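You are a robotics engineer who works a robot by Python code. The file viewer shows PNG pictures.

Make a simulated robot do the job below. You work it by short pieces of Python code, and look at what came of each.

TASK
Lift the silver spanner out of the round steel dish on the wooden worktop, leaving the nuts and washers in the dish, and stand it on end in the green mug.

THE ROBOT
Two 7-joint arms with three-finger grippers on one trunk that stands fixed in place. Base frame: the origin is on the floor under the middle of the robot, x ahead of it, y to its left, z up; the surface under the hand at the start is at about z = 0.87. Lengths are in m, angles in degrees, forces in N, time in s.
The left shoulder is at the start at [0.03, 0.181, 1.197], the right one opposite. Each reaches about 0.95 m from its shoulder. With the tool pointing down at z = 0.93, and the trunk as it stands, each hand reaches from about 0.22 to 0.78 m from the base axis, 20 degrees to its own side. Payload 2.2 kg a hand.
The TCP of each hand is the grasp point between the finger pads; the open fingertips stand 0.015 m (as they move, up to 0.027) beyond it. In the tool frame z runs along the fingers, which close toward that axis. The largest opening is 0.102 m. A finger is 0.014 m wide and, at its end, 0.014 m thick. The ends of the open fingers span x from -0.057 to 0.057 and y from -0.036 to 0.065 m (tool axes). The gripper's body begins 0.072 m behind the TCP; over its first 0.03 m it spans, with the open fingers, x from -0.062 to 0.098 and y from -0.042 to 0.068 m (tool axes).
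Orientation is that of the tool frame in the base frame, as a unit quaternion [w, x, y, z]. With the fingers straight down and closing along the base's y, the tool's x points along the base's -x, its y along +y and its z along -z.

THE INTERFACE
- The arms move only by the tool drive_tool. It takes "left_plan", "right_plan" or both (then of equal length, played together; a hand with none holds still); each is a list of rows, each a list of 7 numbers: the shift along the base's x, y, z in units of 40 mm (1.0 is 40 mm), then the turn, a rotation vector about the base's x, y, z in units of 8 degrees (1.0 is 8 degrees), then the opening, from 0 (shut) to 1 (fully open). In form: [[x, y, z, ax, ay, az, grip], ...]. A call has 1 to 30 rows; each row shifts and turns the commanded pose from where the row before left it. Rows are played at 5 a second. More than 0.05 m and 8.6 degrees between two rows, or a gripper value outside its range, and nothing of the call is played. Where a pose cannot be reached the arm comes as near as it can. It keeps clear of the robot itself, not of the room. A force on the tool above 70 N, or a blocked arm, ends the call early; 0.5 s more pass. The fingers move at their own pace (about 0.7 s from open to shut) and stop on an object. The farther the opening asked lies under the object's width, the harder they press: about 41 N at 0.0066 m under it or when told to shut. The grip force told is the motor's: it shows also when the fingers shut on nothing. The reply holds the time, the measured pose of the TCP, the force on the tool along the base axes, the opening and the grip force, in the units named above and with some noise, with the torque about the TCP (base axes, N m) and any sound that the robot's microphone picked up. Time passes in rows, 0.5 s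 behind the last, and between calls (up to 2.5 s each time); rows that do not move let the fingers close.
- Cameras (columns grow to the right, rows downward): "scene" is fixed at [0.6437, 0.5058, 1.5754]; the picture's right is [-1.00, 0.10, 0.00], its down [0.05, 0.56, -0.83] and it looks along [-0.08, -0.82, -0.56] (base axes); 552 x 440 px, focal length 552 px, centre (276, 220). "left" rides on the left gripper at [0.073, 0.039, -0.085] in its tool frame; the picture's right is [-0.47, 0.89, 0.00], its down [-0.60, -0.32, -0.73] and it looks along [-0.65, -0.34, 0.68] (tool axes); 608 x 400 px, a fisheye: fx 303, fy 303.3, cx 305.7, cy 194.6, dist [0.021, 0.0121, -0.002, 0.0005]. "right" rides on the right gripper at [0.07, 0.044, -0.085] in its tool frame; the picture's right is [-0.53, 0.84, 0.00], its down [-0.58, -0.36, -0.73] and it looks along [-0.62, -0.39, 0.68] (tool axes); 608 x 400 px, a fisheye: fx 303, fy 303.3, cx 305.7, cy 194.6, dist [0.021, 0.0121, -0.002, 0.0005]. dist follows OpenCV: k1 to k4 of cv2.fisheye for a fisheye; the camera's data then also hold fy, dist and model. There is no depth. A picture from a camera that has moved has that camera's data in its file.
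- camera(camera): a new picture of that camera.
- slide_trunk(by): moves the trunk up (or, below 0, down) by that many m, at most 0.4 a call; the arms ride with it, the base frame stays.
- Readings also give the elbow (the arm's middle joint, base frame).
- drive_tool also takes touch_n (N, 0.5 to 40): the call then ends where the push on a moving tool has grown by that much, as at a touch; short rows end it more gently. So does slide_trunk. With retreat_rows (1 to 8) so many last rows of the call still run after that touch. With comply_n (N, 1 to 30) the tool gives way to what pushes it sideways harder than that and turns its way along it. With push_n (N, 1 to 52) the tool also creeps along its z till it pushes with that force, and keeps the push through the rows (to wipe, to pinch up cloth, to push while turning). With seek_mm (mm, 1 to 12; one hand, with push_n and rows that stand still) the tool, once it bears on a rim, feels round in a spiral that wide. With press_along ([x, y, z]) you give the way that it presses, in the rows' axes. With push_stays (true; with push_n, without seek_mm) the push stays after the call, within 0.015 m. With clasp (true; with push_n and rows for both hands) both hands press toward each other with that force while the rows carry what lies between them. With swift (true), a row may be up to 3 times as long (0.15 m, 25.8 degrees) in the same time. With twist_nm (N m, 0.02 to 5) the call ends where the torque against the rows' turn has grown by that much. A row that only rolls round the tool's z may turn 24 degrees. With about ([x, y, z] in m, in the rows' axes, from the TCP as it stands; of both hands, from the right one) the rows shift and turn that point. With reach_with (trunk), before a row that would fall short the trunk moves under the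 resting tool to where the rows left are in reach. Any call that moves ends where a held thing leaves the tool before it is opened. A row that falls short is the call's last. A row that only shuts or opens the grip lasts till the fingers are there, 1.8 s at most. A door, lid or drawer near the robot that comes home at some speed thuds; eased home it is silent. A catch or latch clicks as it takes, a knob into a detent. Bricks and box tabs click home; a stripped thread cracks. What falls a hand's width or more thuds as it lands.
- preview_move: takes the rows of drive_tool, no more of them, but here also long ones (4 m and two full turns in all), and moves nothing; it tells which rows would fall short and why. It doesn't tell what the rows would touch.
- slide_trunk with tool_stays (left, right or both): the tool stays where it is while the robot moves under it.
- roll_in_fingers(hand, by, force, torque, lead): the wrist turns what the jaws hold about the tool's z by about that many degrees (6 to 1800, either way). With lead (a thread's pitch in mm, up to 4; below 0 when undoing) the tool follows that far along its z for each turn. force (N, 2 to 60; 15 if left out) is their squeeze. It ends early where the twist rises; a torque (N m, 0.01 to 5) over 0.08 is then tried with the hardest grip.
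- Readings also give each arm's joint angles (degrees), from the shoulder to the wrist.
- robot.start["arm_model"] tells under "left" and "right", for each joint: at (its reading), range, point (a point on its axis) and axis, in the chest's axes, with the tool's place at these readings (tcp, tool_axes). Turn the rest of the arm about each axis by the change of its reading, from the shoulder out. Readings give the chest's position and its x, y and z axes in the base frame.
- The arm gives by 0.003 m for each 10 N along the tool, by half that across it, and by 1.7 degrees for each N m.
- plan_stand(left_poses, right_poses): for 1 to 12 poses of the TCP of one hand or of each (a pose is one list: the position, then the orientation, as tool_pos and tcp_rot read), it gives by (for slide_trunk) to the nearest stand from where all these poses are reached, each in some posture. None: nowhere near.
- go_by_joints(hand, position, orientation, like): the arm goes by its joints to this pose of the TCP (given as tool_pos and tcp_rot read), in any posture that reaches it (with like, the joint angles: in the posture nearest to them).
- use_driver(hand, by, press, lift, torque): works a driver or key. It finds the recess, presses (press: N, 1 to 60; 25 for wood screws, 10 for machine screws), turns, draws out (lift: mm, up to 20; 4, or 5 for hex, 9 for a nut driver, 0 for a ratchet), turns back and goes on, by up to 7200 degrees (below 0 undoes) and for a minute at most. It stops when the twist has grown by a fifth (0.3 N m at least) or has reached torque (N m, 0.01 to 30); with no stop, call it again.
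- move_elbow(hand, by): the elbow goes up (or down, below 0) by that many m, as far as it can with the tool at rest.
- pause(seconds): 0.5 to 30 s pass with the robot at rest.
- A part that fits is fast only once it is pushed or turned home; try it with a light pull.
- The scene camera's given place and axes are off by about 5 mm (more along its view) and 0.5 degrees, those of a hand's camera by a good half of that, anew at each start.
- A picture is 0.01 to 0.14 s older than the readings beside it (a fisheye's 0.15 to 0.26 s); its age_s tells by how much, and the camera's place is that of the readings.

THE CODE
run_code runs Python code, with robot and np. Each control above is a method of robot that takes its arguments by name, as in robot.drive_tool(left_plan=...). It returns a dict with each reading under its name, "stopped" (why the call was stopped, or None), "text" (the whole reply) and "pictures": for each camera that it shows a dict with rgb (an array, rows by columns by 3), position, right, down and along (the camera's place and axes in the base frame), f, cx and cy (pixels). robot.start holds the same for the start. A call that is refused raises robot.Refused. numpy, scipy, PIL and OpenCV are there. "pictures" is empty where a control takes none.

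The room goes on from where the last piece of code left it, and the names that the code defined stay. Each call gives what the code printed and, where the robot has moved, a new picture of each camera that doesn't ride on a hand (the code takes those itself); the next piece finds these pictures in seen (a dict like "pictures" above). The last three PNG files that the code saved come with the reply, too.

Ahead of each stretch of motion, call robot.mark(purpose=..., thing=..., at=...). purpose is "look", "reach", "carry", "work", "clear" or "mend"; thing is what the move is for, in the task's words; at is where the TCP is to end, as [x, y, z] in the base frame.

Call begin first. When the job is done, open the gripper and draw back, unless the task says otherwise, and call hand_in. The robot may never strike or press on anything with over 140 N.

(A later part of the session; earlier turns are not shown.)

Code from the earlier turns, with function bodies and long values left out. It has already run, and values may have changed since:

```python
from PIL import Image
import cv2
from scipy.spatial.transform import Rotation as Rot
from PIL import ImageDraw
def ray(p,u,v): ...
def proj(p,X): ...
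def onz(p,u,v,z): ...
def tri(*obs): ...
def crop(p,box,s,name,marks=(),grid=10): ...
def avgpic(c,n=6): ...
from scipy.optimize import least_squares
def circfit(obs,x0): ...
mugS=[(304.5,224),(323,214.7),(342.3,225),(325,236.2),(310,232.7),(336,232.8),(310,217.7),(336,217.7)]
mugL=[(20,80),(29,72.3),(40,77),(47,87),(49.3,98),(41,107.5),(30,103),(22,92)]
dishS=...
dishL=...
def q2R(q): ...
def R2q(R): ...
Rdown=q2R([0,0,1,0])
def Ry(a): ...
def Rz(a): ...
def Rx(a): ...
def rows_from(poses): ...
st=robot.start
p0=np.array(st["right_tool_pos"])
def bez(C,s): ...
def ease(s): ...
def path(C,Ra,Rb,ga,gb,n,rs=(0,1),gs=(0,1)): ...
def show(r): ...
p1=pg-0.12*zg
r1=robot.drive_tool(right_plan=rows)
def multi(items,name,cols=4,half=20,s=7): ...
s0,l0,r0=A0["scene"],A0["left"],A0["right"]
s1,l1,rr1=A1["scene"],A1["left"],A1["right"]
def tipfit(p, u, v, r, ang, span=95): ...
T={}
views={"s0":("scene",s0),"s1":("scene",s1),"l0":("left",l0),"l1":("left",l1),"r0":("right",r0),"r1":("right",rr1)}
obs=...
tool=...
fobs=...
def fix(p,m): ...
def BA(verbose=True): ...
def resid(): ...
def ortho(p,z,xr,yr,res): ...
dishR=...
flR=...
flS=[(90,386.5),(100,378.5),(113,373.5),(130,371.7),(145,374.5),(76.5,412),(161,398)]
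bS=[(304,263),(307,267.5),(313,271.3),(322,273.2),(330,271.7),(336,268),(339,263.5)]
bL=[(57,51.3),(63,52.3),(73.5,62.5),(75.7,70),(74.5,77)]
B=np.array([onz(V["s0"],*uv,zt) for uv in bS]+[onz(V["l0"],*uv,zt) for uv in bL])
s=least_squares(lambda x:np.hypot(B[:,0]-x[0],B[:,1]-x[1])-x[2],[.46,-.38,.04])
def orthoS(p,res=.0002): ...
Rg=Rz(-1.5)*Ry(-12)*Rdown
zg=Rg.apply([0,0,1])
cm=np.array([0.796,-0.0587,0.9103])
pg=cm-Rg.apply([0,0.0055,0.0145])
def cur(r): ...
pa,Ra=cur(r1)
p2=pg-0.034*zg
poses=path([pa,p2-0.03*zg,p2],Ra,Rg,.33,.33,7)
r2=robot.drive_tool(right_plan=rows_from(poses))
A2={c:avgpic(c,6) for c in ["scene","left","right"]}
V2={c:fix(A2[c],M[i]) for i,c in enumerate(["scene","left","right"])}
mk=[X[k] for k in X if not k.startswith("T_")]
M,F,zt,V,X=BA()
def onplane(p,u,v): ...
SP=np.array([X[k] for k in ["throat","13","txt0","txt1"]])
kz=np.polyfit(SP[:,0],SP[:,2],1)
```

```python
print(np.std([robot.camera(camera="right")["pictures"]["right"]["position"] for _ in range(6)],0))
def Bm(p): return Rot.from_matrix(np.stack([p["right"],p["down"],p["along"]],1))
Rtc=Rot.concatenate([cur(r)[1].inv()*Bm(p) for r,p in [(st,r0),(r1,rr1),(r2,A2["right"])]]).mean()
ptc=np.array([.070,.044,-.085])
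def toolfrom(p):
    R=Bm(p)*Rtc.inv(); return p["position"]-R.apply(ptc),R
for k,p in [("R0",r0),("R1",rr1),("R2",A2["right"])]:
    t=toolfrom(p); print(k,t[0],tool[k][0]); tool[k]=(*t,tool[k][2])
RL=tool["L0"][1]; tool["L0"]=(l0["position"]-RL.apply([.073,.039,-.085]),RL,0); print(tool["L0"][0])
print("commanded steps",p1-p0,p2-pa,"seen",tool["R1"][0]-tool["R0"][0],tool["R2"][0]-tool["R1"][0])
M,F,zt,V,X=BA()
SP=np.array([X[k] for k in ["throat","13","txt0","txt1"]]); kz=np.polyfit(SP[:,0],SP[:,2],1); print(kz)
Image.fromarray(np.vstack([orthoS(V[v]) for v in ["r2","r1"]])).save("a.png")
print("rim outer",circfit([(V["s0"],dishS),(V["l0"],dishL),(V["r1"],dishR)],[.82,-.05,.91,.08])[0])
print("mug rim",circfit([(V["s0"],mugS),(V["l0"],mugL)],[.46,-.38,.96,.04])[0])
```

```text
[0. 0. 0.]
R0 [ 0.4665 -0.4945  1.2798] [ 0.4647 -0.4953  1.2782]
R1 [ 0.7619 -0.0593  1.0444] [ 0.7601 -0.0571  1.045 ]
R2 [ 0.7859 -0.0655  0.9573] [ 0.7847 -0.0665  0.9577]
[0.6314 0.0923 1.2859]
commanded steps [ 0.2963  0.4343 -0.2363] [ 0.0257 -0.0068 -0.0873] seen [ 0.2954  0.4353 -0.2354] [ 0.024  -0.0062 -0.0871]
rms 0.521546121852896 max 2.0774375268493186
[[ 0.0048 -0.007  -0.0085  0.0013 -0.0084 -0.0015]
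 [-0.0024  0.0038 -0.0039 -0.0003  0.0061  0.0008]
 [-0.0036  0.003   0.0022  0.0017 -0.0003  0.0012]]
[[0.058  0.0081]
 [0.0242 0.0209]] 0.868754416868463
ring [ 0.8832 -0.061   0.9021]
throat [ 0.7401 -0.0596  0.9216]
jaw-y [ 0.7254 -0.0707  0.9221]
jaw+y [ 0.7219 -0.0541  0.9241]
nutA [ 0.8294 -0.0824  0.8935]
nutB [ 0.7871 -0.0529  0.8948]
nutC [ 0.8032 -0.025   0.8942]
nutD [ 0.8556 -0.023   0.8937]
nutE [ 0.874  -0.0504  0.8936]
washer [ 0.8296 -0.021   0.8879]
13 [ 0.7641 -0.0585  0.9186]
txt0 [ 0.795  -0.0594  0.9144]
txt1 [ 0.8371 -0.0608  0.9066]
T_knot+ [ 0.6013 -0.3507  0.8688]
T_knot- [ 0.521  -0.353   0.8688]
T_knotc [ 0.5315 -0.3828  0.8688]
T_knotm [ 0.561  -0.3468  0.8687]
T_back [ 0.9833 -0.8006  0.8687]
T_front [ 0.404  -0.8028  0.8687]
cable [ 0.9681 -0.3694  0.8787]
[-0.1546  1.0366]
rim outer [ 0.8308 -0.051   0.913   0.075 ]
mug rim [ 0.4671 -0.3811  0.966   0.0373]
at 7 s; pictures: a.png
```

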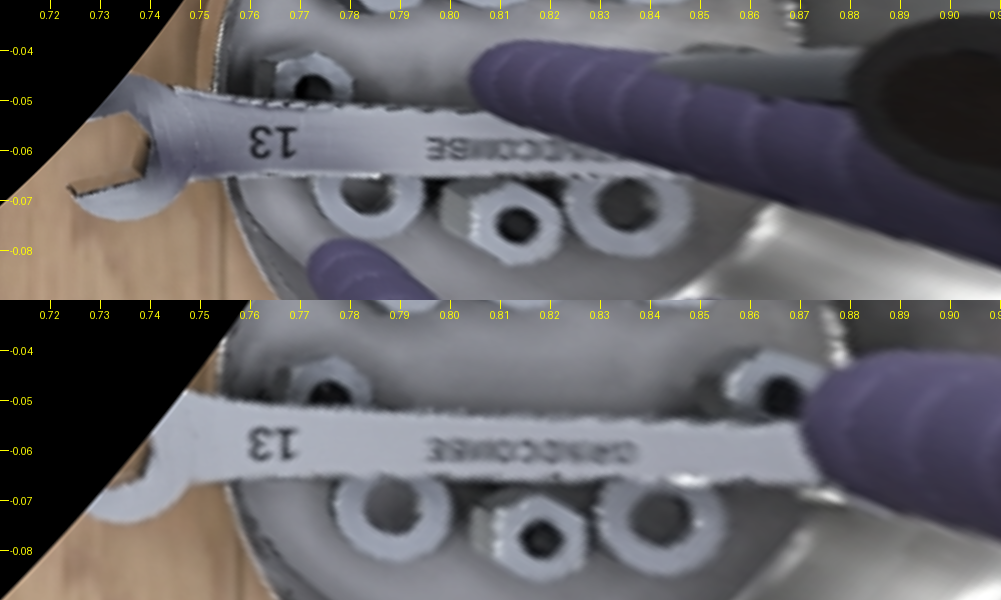

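```python
cm=np.array([0.797,-0.0588,0.9112]); pg=cm-Rg.apply([0,0.0055,0.014])
pa,Ra=tool["R2"][:2]
poses=path([pa,pg],Ra,Rg,.33,.33,6)
robot.mark(purpose="reach",thing="silver spanner",at=[float(x) for x in pg])
r3=robot.drive_tool(right_plan=rows_from(poses),touch_n=5); show(r3)
A3={c:avgpic(c,4) for c in ["scene","left","right"]}
V3={c:fix(A3[c],M[i]) for i,c in enumerate(["scene","left","right"])}
pp,RR=toolfrom(A3["right"]); print(pg,pp,RR.inv().apply(cm-pp))
mk=[X[k] for k in X if not k.startswith("T_")]
crop(V3["right"],(170,20,500,300),4,"a.png",mk,grid=20)
crop(V3["scene"],(55,310,205,440),7,"b.png")
crop(V3["left"],(225,80,340,180),8,"c.png")
```

```text
stopped None
time_s 9.6
right_tool_pos [0.7959, -0.0635, 0.9242]
right_tcp_rot [0.105, 0.015, 0.994, -0.001]
right_force [-1.3, 0.6, 0.1]
right_torque [0.0, 0.01, 0.0]
right_gripper_width 0.0321
right_grip_force 0.0
right_joint angles [-7.6, 90.6, -3.5, 17.7, -23.3, 66.7, 14.8]
right_elbow [0.4033, -0.124, 1.1846]
left_tool_pos [0.6322, 0.0959, 1.2847]
chest position [0.005, -0.001, 1.1952]
[ 0.7939 -0.0642  0.9249] [ 0.7971 -0.0629  0.9239] [0.0028 0.0041 0.0124]
at 10 s; pictures: scene, a.png, b.png, c.png
```

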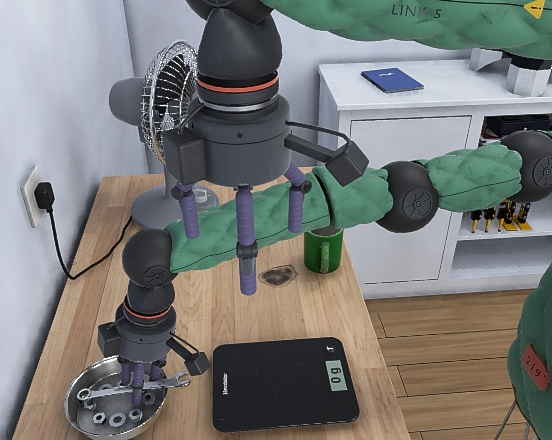

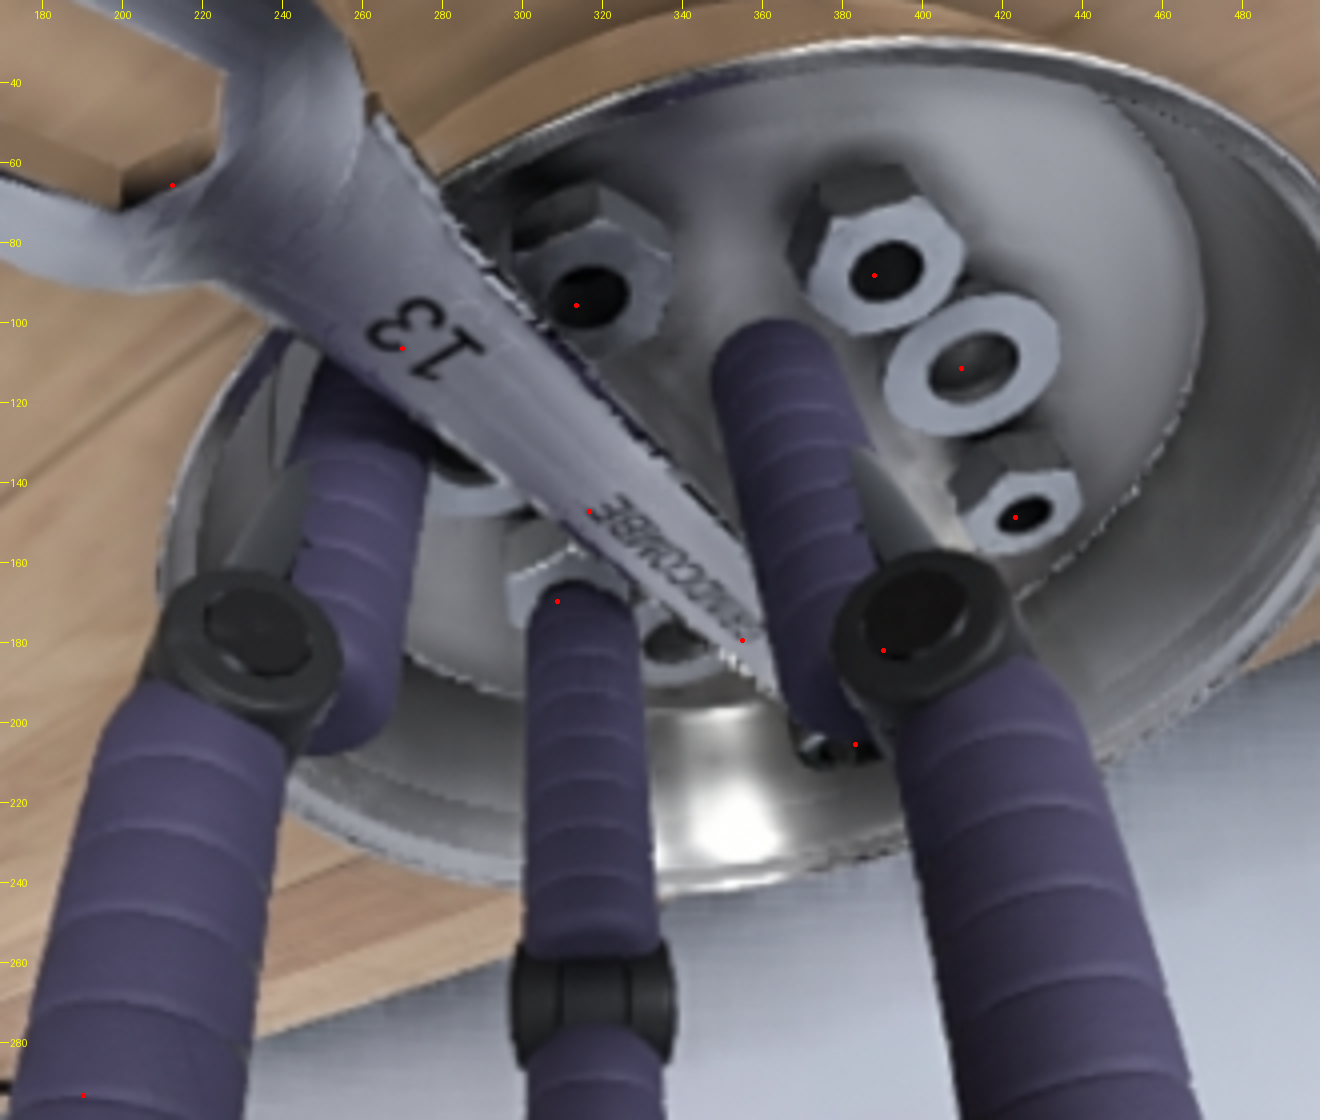

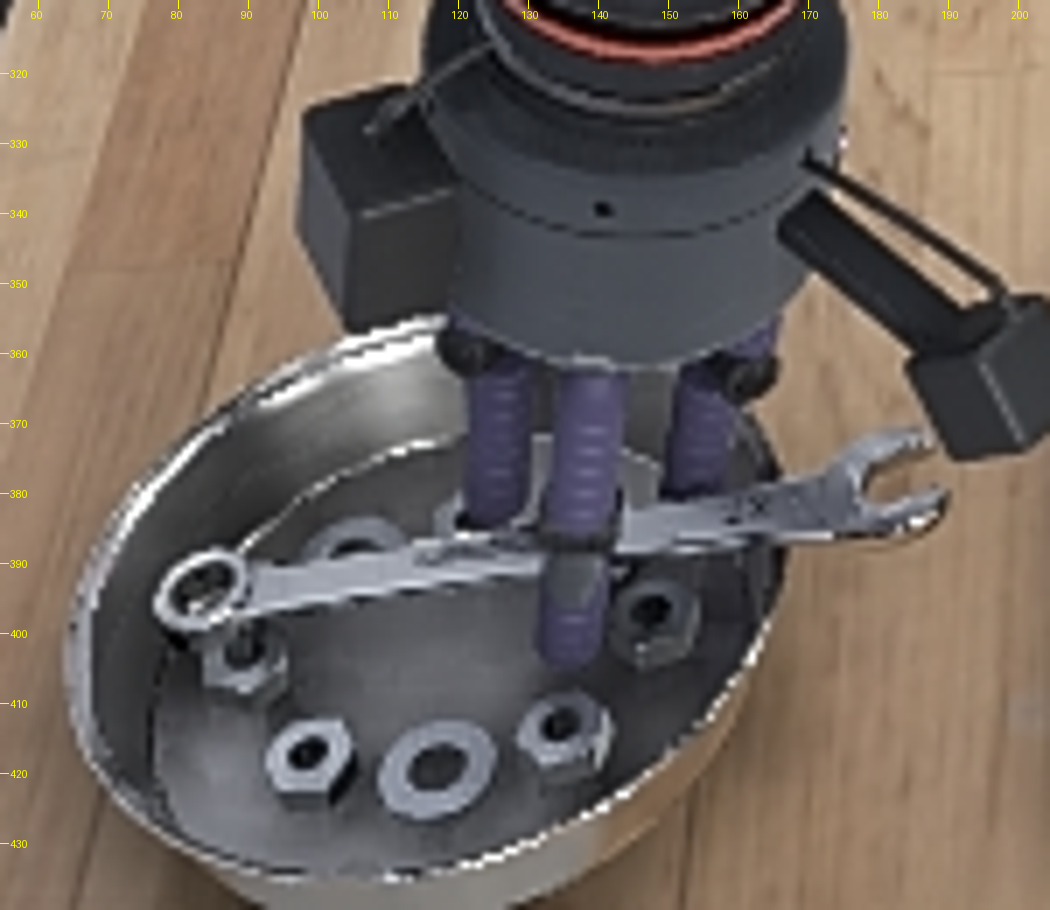

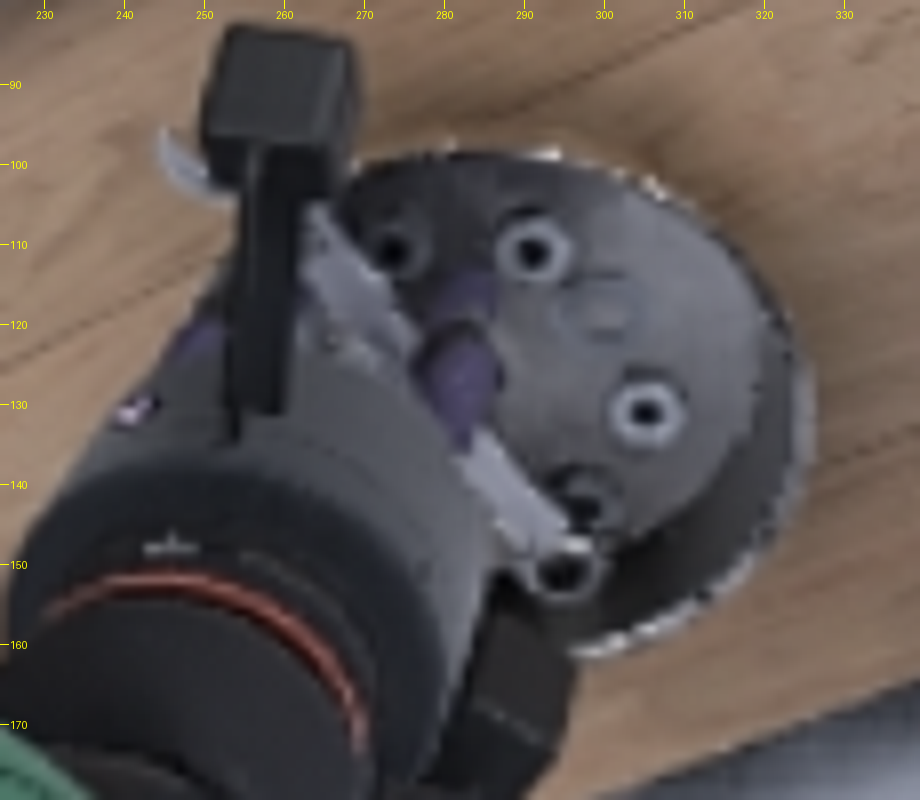

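```python
robot.mark(purpose="reach",thing="silver spanner",at=[float(x) for x in pg])
r4=robot.drive_tool(right_plan=[[0,0,0,0,0,0,g] for g in (0.2,0.1,0.1)]); show(r4)
A4={c:avgpic(c,4) for c in ["scene","left","right"]}
V4={c:fix(A4[c],M[i]) for i,c in enumerate(["scene","left","right"])}
crop(V4["right"],(130,0,500,300),3,"a.png",mk,grid=20)
crop(V4["scene"],(55,310,205,440),7,"b.png")
```

```text
stopped None
time_s 10.9
right_tool_pos [0.7956, -0.0623, 0.9233]
right_tcp_rot [0.104, 0.014, 0.994, -0.001]
right_force [-2.6, -1.0, 0.4]
right_torque [-0.05, -0.01, 0.0]
right_gripper_width 0.0188
right_grip_force 38.1
right_joint angles [-7.7, 93.0, -6.1, 16.8, -23.1, 67.9, 14.4]
right_elbow [0.4044, -0.1198, 1.1795]
left_tool_pos [0.632, 0.0959, 1.2848]
chest position [0.0047, -0.001, 1.1952]
at 11 s; pictures: scene, a.png, b.png
```

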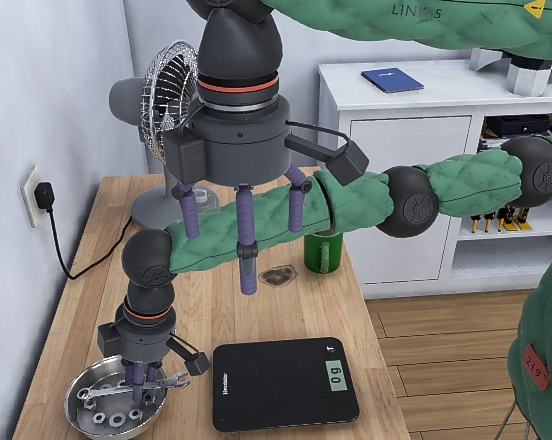

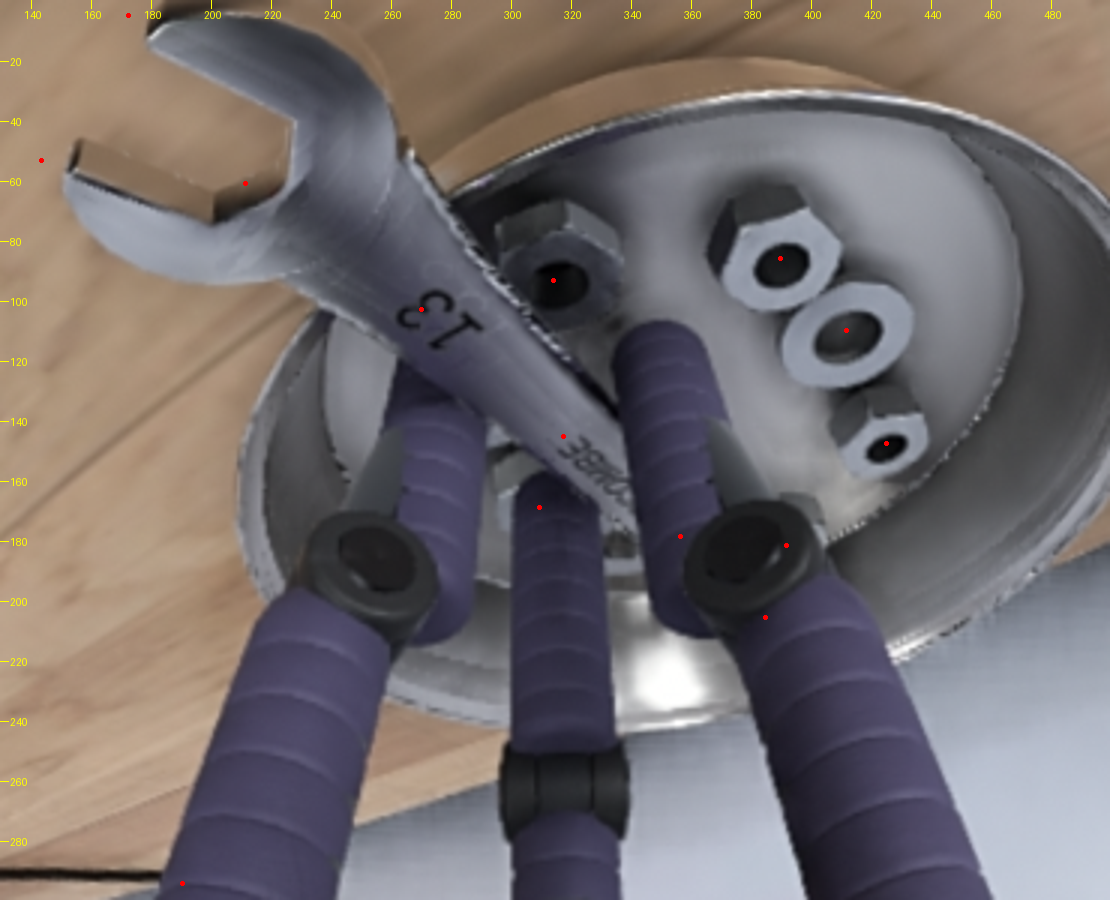

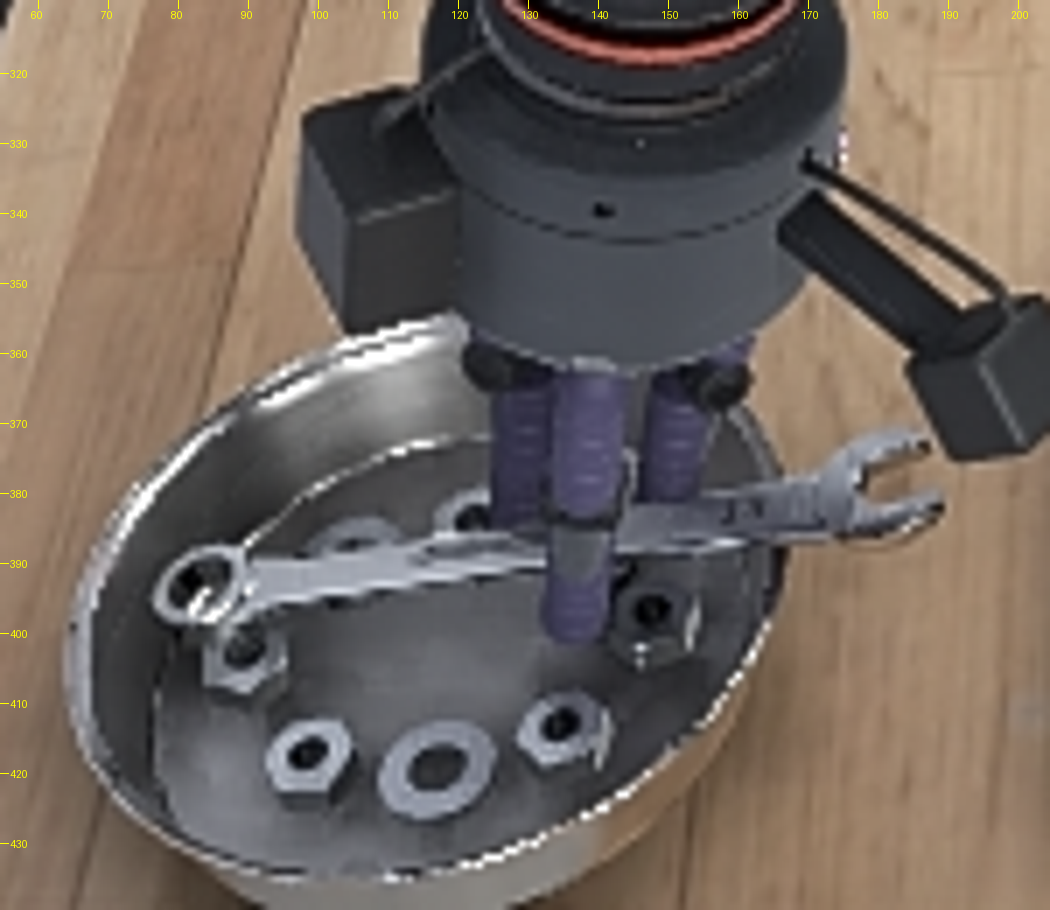

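```python
p4,R4=toolfrom(A4["right"])
def totool(Xw): return R4.inv().apply(np.array(Xw)-p4)
def infinger(u,v,a,off,view=V4["right"],pp=p4,RR=R4):
    o,d=ray(view,u,v); o=RR.inv().apply(o-pp); d=RR.inv().apply(d)
    e=np.array([np.cos(np.radians(a)),np.sin(np.radians(a)),0]); n=np.cross([0,0,1],e); n*=np.sign(n@o)
    Y=o+d*(off-o@n)/(d@n); return np.array([Y@e,Y[2]]),np.linalg.norm(Y-o)
print("knuckle",infinger(255.5,186,-30,.009),infinger(377,180,90,.009))
print("prox",infinger(237,215,-30,0),infinger(212.5,298,-30,0),infinger(395,210,90,0),infinger(431,298,90,0))
print("knuckle at .032",infinger(237.5,177,-30,.009,V3["right"],*toolfrom(A3["right"])),infinger(397.5,173,90,.009,V3["right"],*toolfrom(A3["right"])))
print("prox at .032",infinger(203,298,-30,0,V3["right"],*toolfrom(A3["right"])),infinger(439,298,90,0,V3["right"],*toolfrom(A3["right"])))
print("tip",infinger(349.5,121.5,90,0))
s4=V4["scene"]; rr4=V4["right"]
for k,o in {"13":[(s4,160.8,382.3),(rr4,275.5,105.5)],"jaw-y":[(s4,187,373),(rr4,151.5,57.5)],"jaw+y":[(s4,188.7,381),(rr4,179,12)]}.items():
    Y=tri(*o); print(k,Y,totool(Y[0]))
print("ring",totool(X["ring"]))
Image.fromarray(rr4["rgb"]).resize((1216,800),Image.BICUBIC).save("a.png")
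```

```text
knuckle (array([ 0.0248, -0.0266]), np.float64(0.08494877326938677)) (array([ 0.0249, -0.0256]), np.float64(0.0858951984681466))
prox (array([ 0.0266, -0.0313]), np.float64(0.0882173646645524)) (array([ 0.0292, -0.0578]), np.float64(0.07446066768818331)) (array([ 0.026 , -0.0308]), np.float64(0.08896217737899147)) (array([ 0.0299, -0.0595]), np.float64(0.07421586145578421))
knuckle at .032 (array([ 0.0303, -0.0257]), np.float64(0.08481546233537748)) (array([ 0.031 , -0.0262]), np.float64(0.08469874919354796))
prox at .032 (array([ 0.0314, -0.0584]), np.float64(0.07393537120466585)) (array([ 0.0317, -0.0601]), np.float64(0.07380330078612835))
tip (array([0.0174, 0.0217]), np.float64(0.12930474945866077))
13 (array([ 0.7646, -0.0567,  0.9203]), [0.0003, 0.0003]) [ 0.0341  0.0062 -0.0039]
jaw-y (array([ 0.7269, -0.0701,  0.9216]), [0.0012, 0.0012]) [ 0.0704 -0.0083 -0.0128]
jaw+y (array([ 0.7241, -0.0571,  0.9179]), [0.0011, 0.0011]) [ 0.0743  0.0046 -0.0098]
ring [-0.0782  0.0056  0.0382]
at 11 s; pictures: a.png
```

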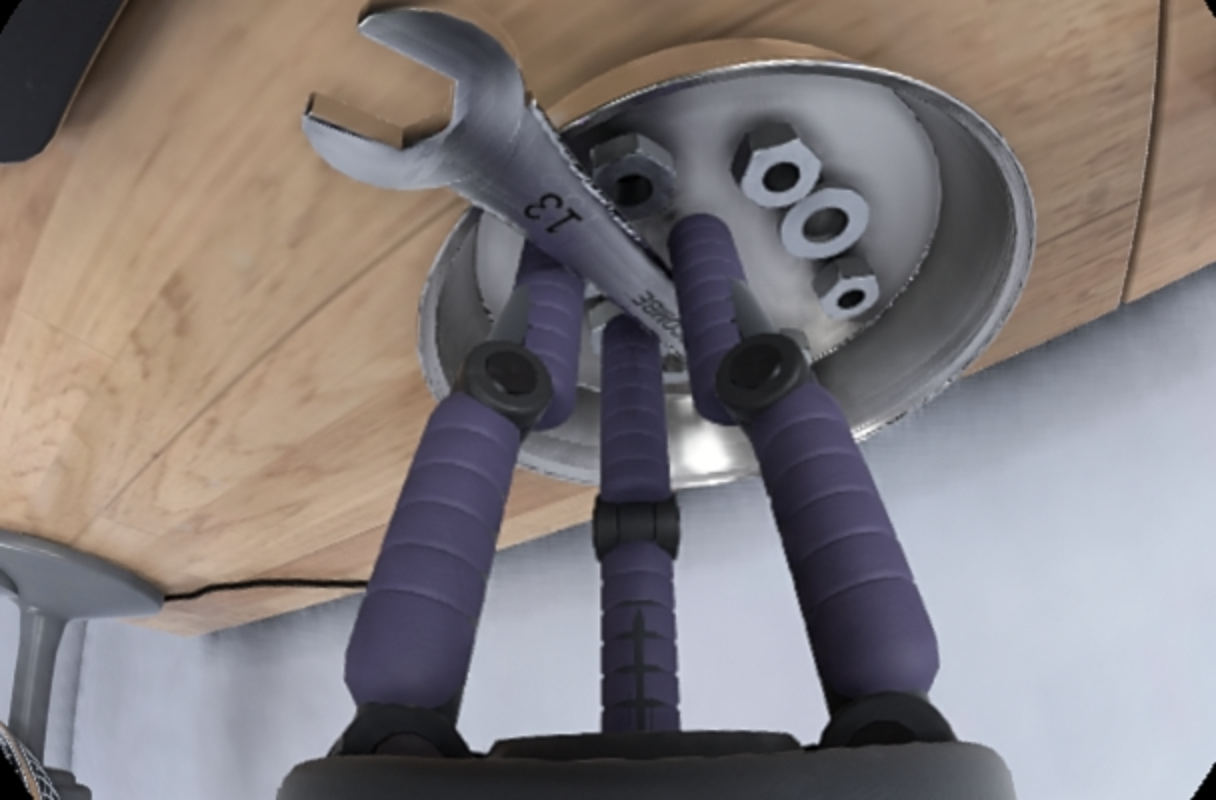

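```python
from scipy.optimize import minimize
ringT=np.array([-0.0782,0.0050,0.0382])+0.003*np.array([.35,0,.94]); topT=np.array([0.0341,0.0052,-0.0025])+0.002*np.array([.35,0,.94])
dT=(ringT-topT)/np.linalg.norm(ringT-topT); tipT=ringT+0.0103*dT; print(dT,tipT)
def handpts(w):
    Pn=[];Rr=[]
    for a in (-30,90,210):
        e=np.array([np.cos(np.radians(a)),np.sin(np.radians(a)),0]); ez=np.array([0,0,1.])
        for z in np.linspace(-.022,.022,12): Pn.append(e*(w/2+.0075)+ez*z); Rr.append(.0072)
        k=e*(w/2+.0155)-ez*.026; Pn.append(k); Rr.append(.0095)
        for t in np.linspace(0,1,12): Pn.append(k*(1-t)+t*(e*.032-ez*.075)); Rr.append(.008)
    for a in np.arange(0,360,15): Pn.append([.042*np.cos(np.radians(a)),.042*np.sin(np.radians(a)),-.072]); Rr.append(0)
    for y in np.linspace(0,.068,6): Pn.append([-.062,y,-.072]); Rr.append(0)
    return np.array(Pn),np.array(Rr)
def mugdist(W,depth):
    r=np.hypot(W[:,0],W[:,1]); return np.hypot(r-.0355,np.maximum(W[:,2]-(depth-.002),0))-.002
def Rplace(yaw,th,ph=0):
    # hand points along +x before the yaw; spanner's top leans away from the hand by th
    yT=np.array([0,1.,0]); yT-=dT*(dT@yT); nT=np.cross(dT,yT); nT*=np.sign(nT[2])
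    R=Rot.align_vectors([[0,0,-1],[1,0,0]],[dT,nT])[0]
    return Rz(yaw)*Rx(ph)*Ry(th)*R
def clear(b,th,ph,depth,ws=(.019,.028)):
    R=Rplace(0,th,ph); p=np.array([b[0],b[1],0])-R.apply(tipT); c=[]
    for w in ws:
        Pn,Rr=handpts(w); c.append((mugdist(p+R.apply(Pn),depth)-Rr).min())
    return min(c)
for depth in (.08,.085,.09):
    for th in (10,15,20,25):
        best=max(((clear((bx,by),th,0,depth),bx,by) for bx in np.arange(-.02,.021,.002) for by in np.arange(-.012,.013,.002)))
        print(depth,th,np.round(best,4))
```

```text
[-0.9373 -0.0017  0.3486] [-0.0868  0.005   0.0446]
0.08 10 [ 0.0024 -0.012  -0.004 ]
0.08 15 [ 0.0034 -0.018  -0.002 ]
0.08 20 [ 0.0037 -0.02    0.004 ]
0.08 25 [0.0005 0.02   0.012 ]
0.085 10 [-0.0013 -0.012  -0.006 ]
0.085 15 [-0.0005 -0.018  -0.002 ]
0.085 20 [-0.0003 -0.02    0.004 ]
0.085 25 [-0.0011 -0.02    0.008 ]
0.09 10 [-0.0047  0.014  -0.012 ]
0.09 15 [-0.0039 -0.018  -0.004 ]
0.09 20 [-0.004 -0.016  0.01 ]
0.09 25 [-0.0043 -0.02    0.012 ]
at 11 s; pictures: none, as the robot has not moved
```

```python
HP={w:handpts(w) for w in (.019,.026)}
PN=np.vstack([HP[w][0] for w in HP]); RN=np.r_[tuple(HP[w][1] for w in HP)]
BX,BY=np.meshgrid(np.arange(-.028,.029,.001),np.arange(-.022,.023,.001)); ok=np.hypot(np.abs(BX)+.004,np.abs(BY)+.0103)<.031; BX,BY=BX[ok],BY[ok]
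def best(th,ph,depth):
    R=Rplace(0,th,ph); W=R.apply(PN-tipT); m=W[:,2]<depth+.03; W=W[m]
    r=np.hypot(W[:,0]+BX[:,None],W[:,1]+BY[:,None]); c=(np.hypot(r-.0355,np.maximum(W[:,2]-(depth-.002),0))-.002-RN[m]).min(1); i=c.argmax()
    return c[i],BX[i],BY[i]
for depth in (.08,.086):
    print("depth",depth)
    for th in (-5,0,5,10,15,20,25,30):
        print(th," | ".join(f"{ph}: %.1f (%d,%d)"%tuple(np.round(np.array(best(th,ph,depth))*1000,1)) for ph in (-20,-10,0,10,20)))
```

```text
depth 0.08
-5 -20: 3.2 (-9,8) | -10: 2.0 (-2,20) | 0: -3.7 (9,-10) | 10: -2.4 (10,10) | 20: -3.5 (9,17)
0 -20: 3.2 (-15,8) | -10: 2.1 (2,20) | 0: -0.8 (1,-7) | 10: 0.4 (1,8) | 20: -0.6 (21,5)
5 -20: 4.2 (21,8) | -10: 2.6 (2,20) | 0: 1.9 (13,-15) | 10: 2.7 (-6,9) | 20: 1.4 (12,2)
10 -20: 6.7 (21,8) | -10: 1.5 (-5,19) | 0: 3.1 (-13,-5) | 10: 4.3 (-12,12) | 20: 2.4 (3,0)
15 -20: 9.7 (21,8) | -10: 3.0 (12,16) | 0: 4.1 (-19,-4) | 10: 4.1 (-8,-17) | 20: 3.5 (-6,-3)
20 -20: 12.6 (19,10) | -10: 5.1 (12,16) | 0: 4.8 (-23,1) | 10: 3.5 (-12,-16) | 20: 4.6 (-16,-6)
25 -20: 15.8 (18,11) | -10: 7.8 (10,17) | 0: 0.6 (-22,6) | 10: 2.5 (-15,-14) | 20: 3.2 (-18,-5)
30 -20: 19.3 (16,13) | -10: 10.2 (8,18) | 0: 4.2 (24,3) | 10: 3.0 (25,0) | 20: 4.1 (24,-3)
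depth 0.086
-5 -20: 0.5 (2,7) | -10: 2.0 (-2,20) | 0: -7.3 (5,-10) | 10: -6.9 (9,-5) | 20: -7.3 (10,4)
0 -20: 0.7 (-7,7) | -10: 2.1 (1,20) | 0: -5.3 (3,-8) | 10: -4.4 (3,8) | 20: -5.4 (2,18)
5 -20: 0.7 (-15,7) | -10: 1.1 (-4,19) | 0: -2.5 (18,-11) | 10: -0.9 (15,-8) | 20: -1.6 (16,4)
10 -20: 2.0 (21,8) | -10: -0.1 (-8,18) | 0: -1.5 (10,-17) | 10: 0.7 (6,-12) | 20: 0.1 (7,2)
15 -20: 5.3 (21,8) | -10: 0.0 (15,14) | 0: -0.4 (-20,-6) | 10: 1.3 (-3,-14) | 20: 1.1 (-1,0)
20 -20: 9.1 (21,8) | -10: 2.8 (15,14) | 0: 0.1 (-24,1) | 10: 1.9 (-10,-16) | 20: 1.8 (-9,-1)
25 -20: 13.1 (21,8) | -10: 5.1 (12,16) | 0: -1.4 (-20,9) | 10: 1.1 (-14,-14) | 20: 1.3 (-13,-1)
30 -20: 17.1 (19,10) | -10: 7.7 (10,17) | 0: -0.9 (24,-2) | 10: 0.3 (-17,-12) | 20: 0.8 (-18,-2)
at 11 s; pictures: none, as the robot has not moved
```

```python
yT=np.array([0,1.,0])
SPN=np.array([tipT-dT*s+yT*y for s in np.linspace(.01,.12,23) for y in (-.004,.004)]); 
def best(th,ph,depth):
    R=Rplace(0,th,ph); W=R.apply(PN-tipT); m=W[:,2]<depth+.03; W=W[m]
    r=np.hypot(W[:,0]+BX[:,None],W[:,1]+BY[:,None]); c=(np.hypot(r-.0355,np.maximum(W[:,2]-(depth-.002),0))-.002-RN[m]).min(1)
    W=R.apply(SPN-tipT); W=W[W[:,2]<depth+.002]; c2=(.0335-.0025-np.hypot(W[:,0]+BX[:,None],W[:,1]+BY[:,None])).min(1)
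    i=np.minimum(c,c2).argmax()
    return c[i],c2[i],BX[i],BY[i]
for depth in (.076,.080,.084):
    print("depth",depth)
    for th in (5,10,15,20):
        print(th," | ".join(f"{ph}: %.1f/%.0f (%d,%d)"%tuple(np.round(np.array(best(th,ph,depth))*1000,1)) for ph in (0,5,10,15,20)))
```

```text
depth 0.076
5 0: 4.7/14 (-8,-11) | 5: 5.6/20 (-7,0) | 10: 6.0/18 (-6,10) | 15: 5.7/10 (-5,19) | 20: 0.6/1 (7,4)
10 0: 6.4/14 (-14,-8) | 5: 7.3/18 (-12,4) | 10: 7.6/12 (-10,15) | 15: 3.0/11 (-12,16) | 20: -0.6/-1 (1,5)
15 0: 7.4/16 (-17,-1) | 5: 7.6/13 (-17,8) | 10: 4.6/11 (-16,13) | 15: 0.5/1 (-2,0) | 20: -1.1/-1 (-3,6)
20 0: 6.8/10 (-24,1) | 5: 4.3/10 (-21,8) | 10: -0.2/-0 (-10,-7) | 15: -1.1/-1 (-10,-1) | 20: -1.6/-2 (-11,4)
depth 0.08
5 0: 1.9/3 (13,-15) | 5: 2.3/22 (-6,2) | 10: 2.7/19 (-6,9) | 15: 2.4/13 (-6,16) | 20: -1.5/11 (-6,19)
10 0: 3.1/17 (-13,-5) | 5: 4.0/19 (-13,2) | 10: 4.3/14 (-12,12) | 15: 1.8/11 (-12,16) | 20: -2.5/-2 (-6,2)
15 0: 4.1/13 (-19,-4) | 5: 5.0/13 (-18,6) | 10: 3.4/11 (-16,13) | 15: -1.3/-1 (-6,-3) | 20: -2.6/-3 (-14,1)
20 0: 4.8/11 (-23,1) | 5: 3.3/10 (-21,8) | 10: -1.4/-1 (-11,-9) | 15: -2.6/-2 (-20,-6) | 20: -2.8/-3 (-19,1)
depth 0.084
5 0: -0.9/2 (16,-13) | 5: -0.7/-0 (13,-12) | 10: -0.5/18 (-5,10) | 15: -0.7/12 (-5,17) | 20: -2.2/11 (-5,19)
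10 0: -0.1/15 (-13,-7) | 5: 0.7/19 (-13,1) | 10: 1.1/16 (-13,8) | 15: 0.9/11 (-13,15) | 20: -2.8/-3 (-9,1)
15 0: 1.0/11 (-20,-6) | 5: 1.9/13 (-19,4) | 10: 2.3/10 (-20,9) | 15: -1.9/11 (-15,14) | 20: -3.7/-4 (-18,1)
20 0: 1.6/10 (-24,1) | 5: 1.7/10 (-24,3) | 10: -1.4/11 (-19,10) | 15: -3.5/-4 (-22,-6) | 20: -3.7/-4 (-22,1)
at 11 s; pictures: none, as the robot has not moved
```

```python
mug=np.array([0.466,-0.3825,0.9645])
def carry(yaw):
    Rp=Rplace(yaw,15,5)
    t0=p4+R4.apply(tipT); t1=mug+Rz(yaw).apply([-.012,.004,0])+[0,0,.022]
    C=[t0,t0+[-.008,0,.09],t0+[-.06,-.02,.14],t1+[.08,.06,.08],t1+[0,0,.05],t1]
    ps=path(C,R4,Rp,.1,.1,30,rs=(.17,.95))
    return [(t-R.apply(tipT),R,g) for t,R,g in ps],Rp
fanc=np.array([0.74,-0.586,1.136])
for yaw in (70,80,90):
    poses,Rp=carry(yaw); rows=np.array(rows_from(poses))
    W=np.array([p-R.apply([0,0,.2285]) for p,R,g in poses])
    print(yaw,np.linalg.norm(rows[:,:3],axis=1).max()*.04,np.linalg.norm(rows[:,3:6],axis=1).max()*8,"fan",np.linalg.norm(W-fanc,axis=1).min(),"reach",np.linalg.norm(W-[.03,-.181,1.197],axis=1).round(3),robot.preview_move(right_plan=rows.tolist())["text"])
poses,Rp=carry(80)
for p,R,g in poses: print(p,p+R.apply(tipT),p-R.apply([0,0,.2285]))
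```

```text
70 0.026867232808976398 8.291823287035214 fan 0.3123846291788353 reach [0.733 0.733 0.732 0.73  0.727 0.721 0.713 0.702 0.69  0.677 0.663 0.65
 0.637 0.625 0.613 0.603 0.593 0.583 0.575 0.568 0.561 0.556 0.551 0.547
 0.544 0.542 0.541 0.54  0.539 0.539 0.539] every row is in reach
80 0.027240149928097368 7.773568603245749 fan 0.2927545897682565 reach [0.733 0.733 0.732 0.73  0.727 0.721 0.713 0.703 0.691 0.678 0.666 0.654
 0.642 0.631 0.621 0.612 0.604 0.597 0.59  0.585 0.58  0.576 0.573 0.571
 0.569 0.568 0.567 0.566 0.566 0.566 0.566] every row is in reach
90 0.027588719680961653 7.270670965429955 fan 0.27249767454974805 reach [0.733 0.733 0.732 0.73  0.727 0.721 0.713 0.703 0.692 0.68  0.668 0.657
 0.646 0.637 0.628 0.621 0.614 0.609 0.604 0.601 0.598 0.595 0.594 0.593
 0.592 0.591 0.591 0.591 0.591 0.591 0.591] every row is in reach
[ 0.7986 -0.064   0.9234] [ 0.8928 -0.0619  0.8976] [ 0.7518 -0.063   1.1471]
[ 0.7985 -0.064   0.9251] [ 0.8927 -0.0619  0.8993] [ 0.7517 -0.063   1.1488]
[ 0.7979 -0.0641  0.9302] [ 0.8921 -0.062   0.9043] [ 0.7511 -0.0631  1.1539]
[ 0.7966 -0.0643  0.9386] [ 0.8908 -0.0622  0.9127] [ 0.7498 -0.0633  1.1622]
[ 0.794  -0.0652  0.9499] [ 0.8882 -0.0631  0.924 ] [ 0.7472 -0.0643  1.1736]
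[ 0.789  -0.0676  0.9636] [ 0.8832 -0.0655  0.9378] [ 0.7422 -0.0666  1.1873]
[ 0.7806 -0.0719  0.9788] [ 0.8748 -0.0703  0.9526] [ 0.7346 -0.0714  1.2026]
[ 0.7686 -0.0782  0.9943] [ 0.8625 -0.078   0.967 ] [ 0.725  -0.0795  1.2186]
[ 0.7535 -0.0864  1.0091] [ 0.8467 -0.0887  0.9801] [ 0.714  -0.0909  1.2341]
[ 0.736  -0.0961  1.023 ] [ 0.8283 -0.1018  0.9915] [ 0.7022 -0.1054  1.2488]
[ 0.717  -0.1072  1.0362] [ 0.8077 -0.117   1.0013] [ 0.69   -0.1228  1.2626]
[ 0.6971 -0.1193  1.0487] [ 0.7855 -0.1337  1.0097] [ 0.6778 -0.143   1.2752]
[ 0.6768 -0.1326  1.0606] [ 0.7621 -0.1518  1.0169] [ 0.6655 -0.1661  1.2864]
[ 0.6566 -0.1468  1.072 ] [ 0.7376 -0.1708  1.0229] [ 0.6532 -0.1918  1.296 ]
[ 0.6368 -0.1622  1.0827] [ 0.7126 -0.1905  1.0279] [ 0.6406 -0.2202  1.3037]
[ 0.6178 -0.1787  1.0927] [ 0.6873 -0.2106  1.0319] [ 0.6276 -0.2507  1.3093]
[ 0.5996 -0.1963  1.1017] [ 0.662  -0.2308  1.0349] [ 0.614  -0.2831  1.3126]
[ 0.5824 -0.2148  1.1095] [ 0.6369 -0.251   1.0369] [ 0.5994 -0.3166  1.3134]
[ 0.5661 -0.2342  1.1159] [ 0.6124 -0.2708  1.038 ] [ 0.5838 -0.3506  1.3118]
[ 0.5507 -0.2542  1.1208] [ 0.5887 -0.2899  1.0381] [ 0.5672 -0.3843  1.3079]
[ 0.5363 -0.2743  1.124 ] [ 0.5661 -0.3082  1.0373] [ 0.5497 -0.4168  1.3021]
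[ 0.5227 -0.2941  1.1254] [ 0.5449 -0.3254  1.0355] [ 0.5318 -0.4475  1.2945]
[ 0.51   -0.3131  1.125 ] [ 0.5254 -0.3413  1.0327] [ 0.5139 -0.4756  1.2856]
[ 0.4984 -0.3308  1.1229] [ 0.5077 -0.3556  1.0288] [ 0.4965 -0.5007  1.2757]
[ 0.4879 -0.3467  1.119 ] [ 0.4922 -0.3681  1.0237] [ 0.4805 -0.5222  1.2651]
[ 0.479  -0.3601  1.1133] [ 0.4793 -0.3784  1.0173] [ 0.4665 -0.5398  1.2538]
[ 0.4721 -0.3704  1.1059] [ 0.4694 -0.3863  1.0096] [ 0.4555 -0.553   1.2423]
[ 0.4678 -0.377   1.0976] [ 0.4632 -0.3911  1.001 ] [ 0.4484 -0.5614  1.231 ]
[ 0.4662 -0.3799  1.0899] [ 0.4606 -0.3931  0.9932] [ 0.4452 -0.5652  1.222 ]
[ 0.4657 -0.3805  1.0849] [ 0.46   -0.3936  0.9882] [ 0.4446 -0.5659  1.2168]
[ 0.4656 -0.3805  1.0832] [ 0.46   -0.3936  0.9865] [ 0.4445 -0.5659  1.2151]
at 11 s; pictures: scene
```

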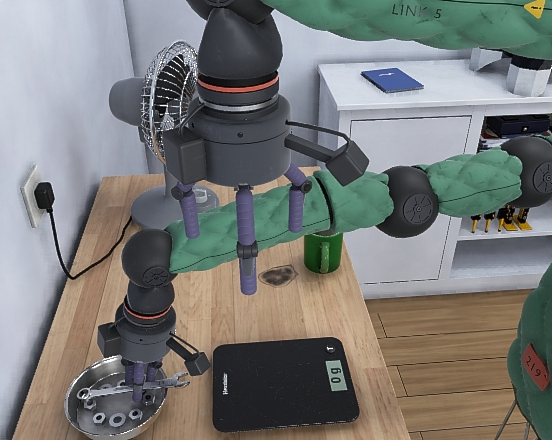

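```python
poses,Rp=carry(80)
pend=mug+Rz(80).apply([-.017,.006,0])+[0,0,-.079]-Rp.apply(tipT)
txt=robot.preview_move(right_plan=rows_from(poses[::2]+[(pend,Rp,.1)]))["text"]; print(txt,pend)
if txt.startswith("every row"):
    robot.mark(purpose="carry",thing="silver spanner",at=[float(x) for x in pend])
    r5=robot.drive_tool(right_plan=rows_from(poses)); print(r5["text"])
    A5={c:avgpic(c,4) for c in ["scene","left","right"]}
    V5={c:fix(A5[c],M[i]) for i,c in enumerate(["scene","left","right"])}
    p5,R5=toolfrom(A5["right"]); print(p5,poses[-1][0],(R5*Rp.inv()).as_rotvec(degrees=True))
    mk=[mug+.0375*np.array([np.cos(a),np.sin(a),0]) for a in np.linspace(0,2*np.pi,24)]+[p5+R5.apply(t) for t in (tipT,ringT,topT)]
    crop(V5["right"],(0,0,608,400),2,"a.png",mk,grid=50)
    crop(V5["scene"],(270,100,380,285),5,"b.png",mk)
    crop(V5["left"],(0,30,110,190),5,"c.png",mk)
```

```text
every row is in reach [ 0.4628 -0.3851  0.9822]
time_s: 18.1
left_tool_pos: [0.6318, 0.0946, 1.2841]
left_tcp_rot: [-0.001, 0.0, 1.0, 0.002]
left_force: [-0.2, -1.3, 0.4]
left_torque: [0.01, 0.01, -0.03]
left_gripper_width: 0.1001
left_grip_force: 0.1
left_joint angles: [-17.6, 44.9, -5.7, 54.4, -19.2, 92.6, 17.7]
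left_elbow: [0.2986, 0.1911, 1.466]
right_tool_pos: [0.4602, -0.3797, 1.0847]
right_tcp_rot: [-0.324, 0.691, 0.558, 0.326]
right_force: [1.0, 0.3, -0.7]
right_torque: [-0.03, -0.01, 0.0]
right_gripper_width: 0.0188
right_grip_force: 37.9
right_joint angles: [40.8, 22.0, 17.5, 80.7, 29.4, 81.2, 50.0]
right_elbow: [0.1934, -0.4177, 1.4241]
right joints allow a turn about the tool's z of: [120.0, -220.0]
trunk travel left (down, up): [-0.281, 0.259]
chest position: [0.0051, -0.0024, 1.1956]
chest axes: [[1.0, 0.0, -0.0034], [0.0, 1.0, 0.0014], [0.0034, -0.0014, 1.0]]
[ 0.4608 -0.381   1.0856] [ 0.4656 -0.3805  1.0832] [-0.0148  0.0807  0.3677]
at 18 s; pictures: scene, a.png, b.png, c.png
```

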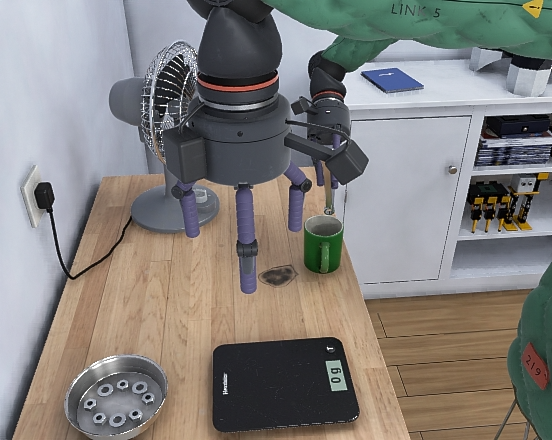

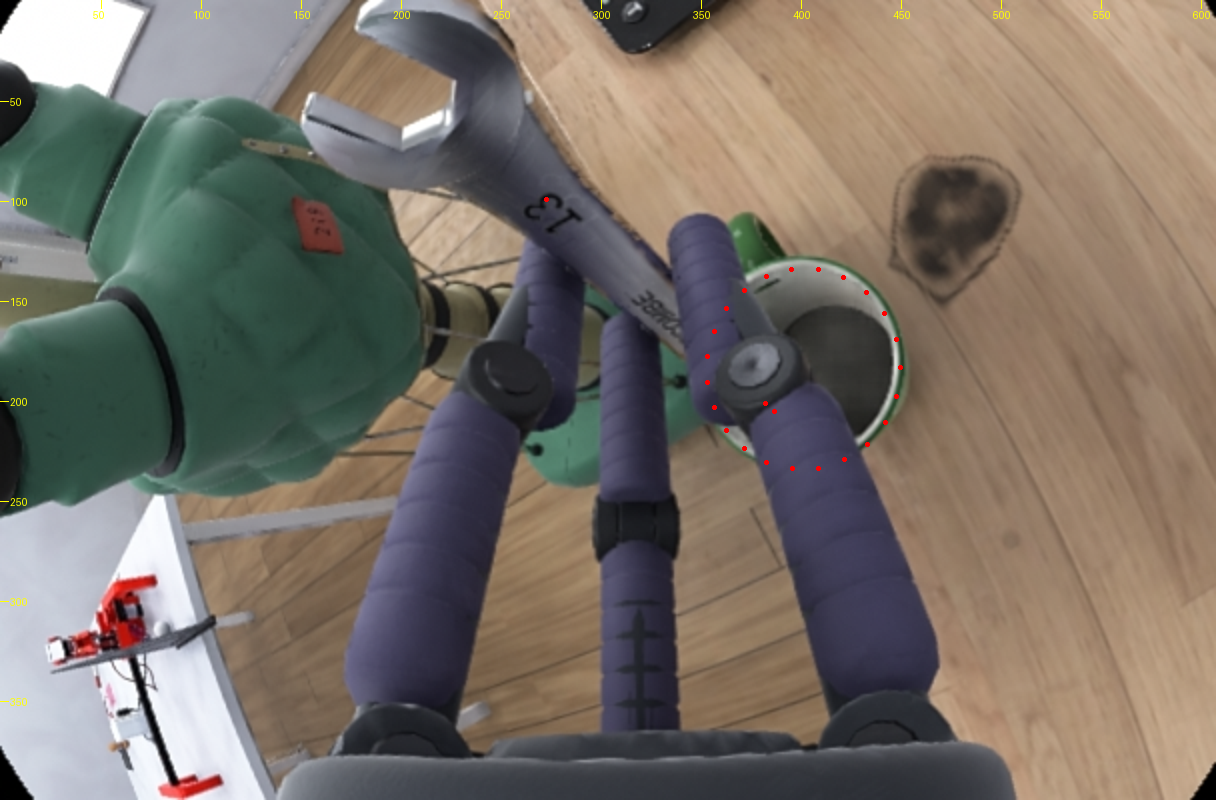

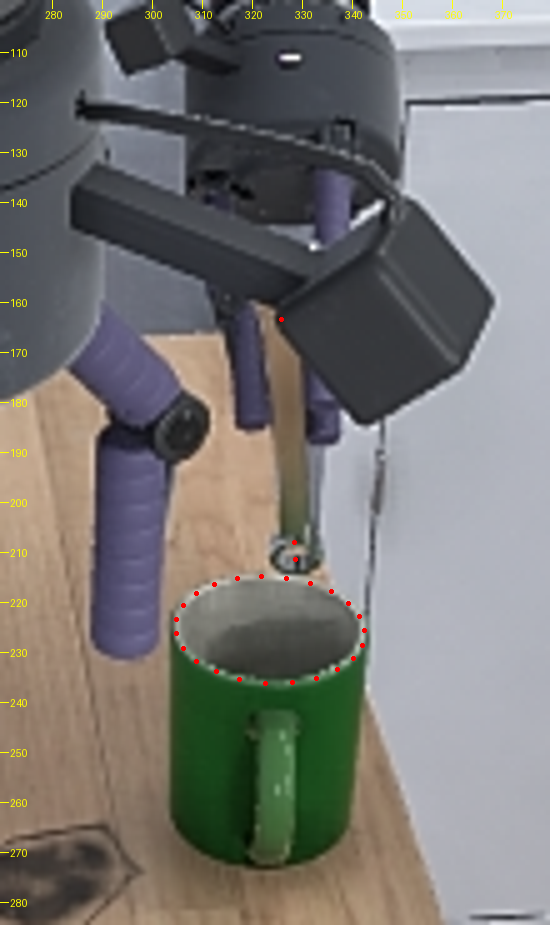

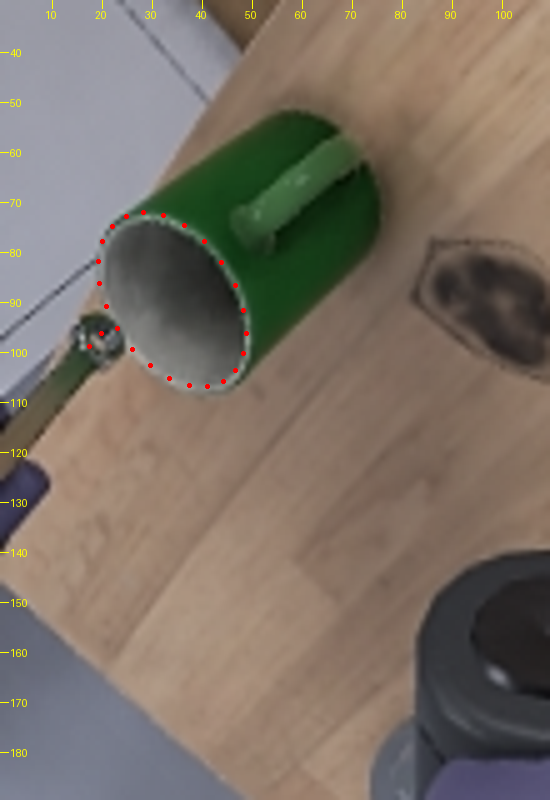

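```python
crop(V5["right"],(340,65,520,245),6,"a.png")
```

```text
at 18 s; pictures: a.png
```

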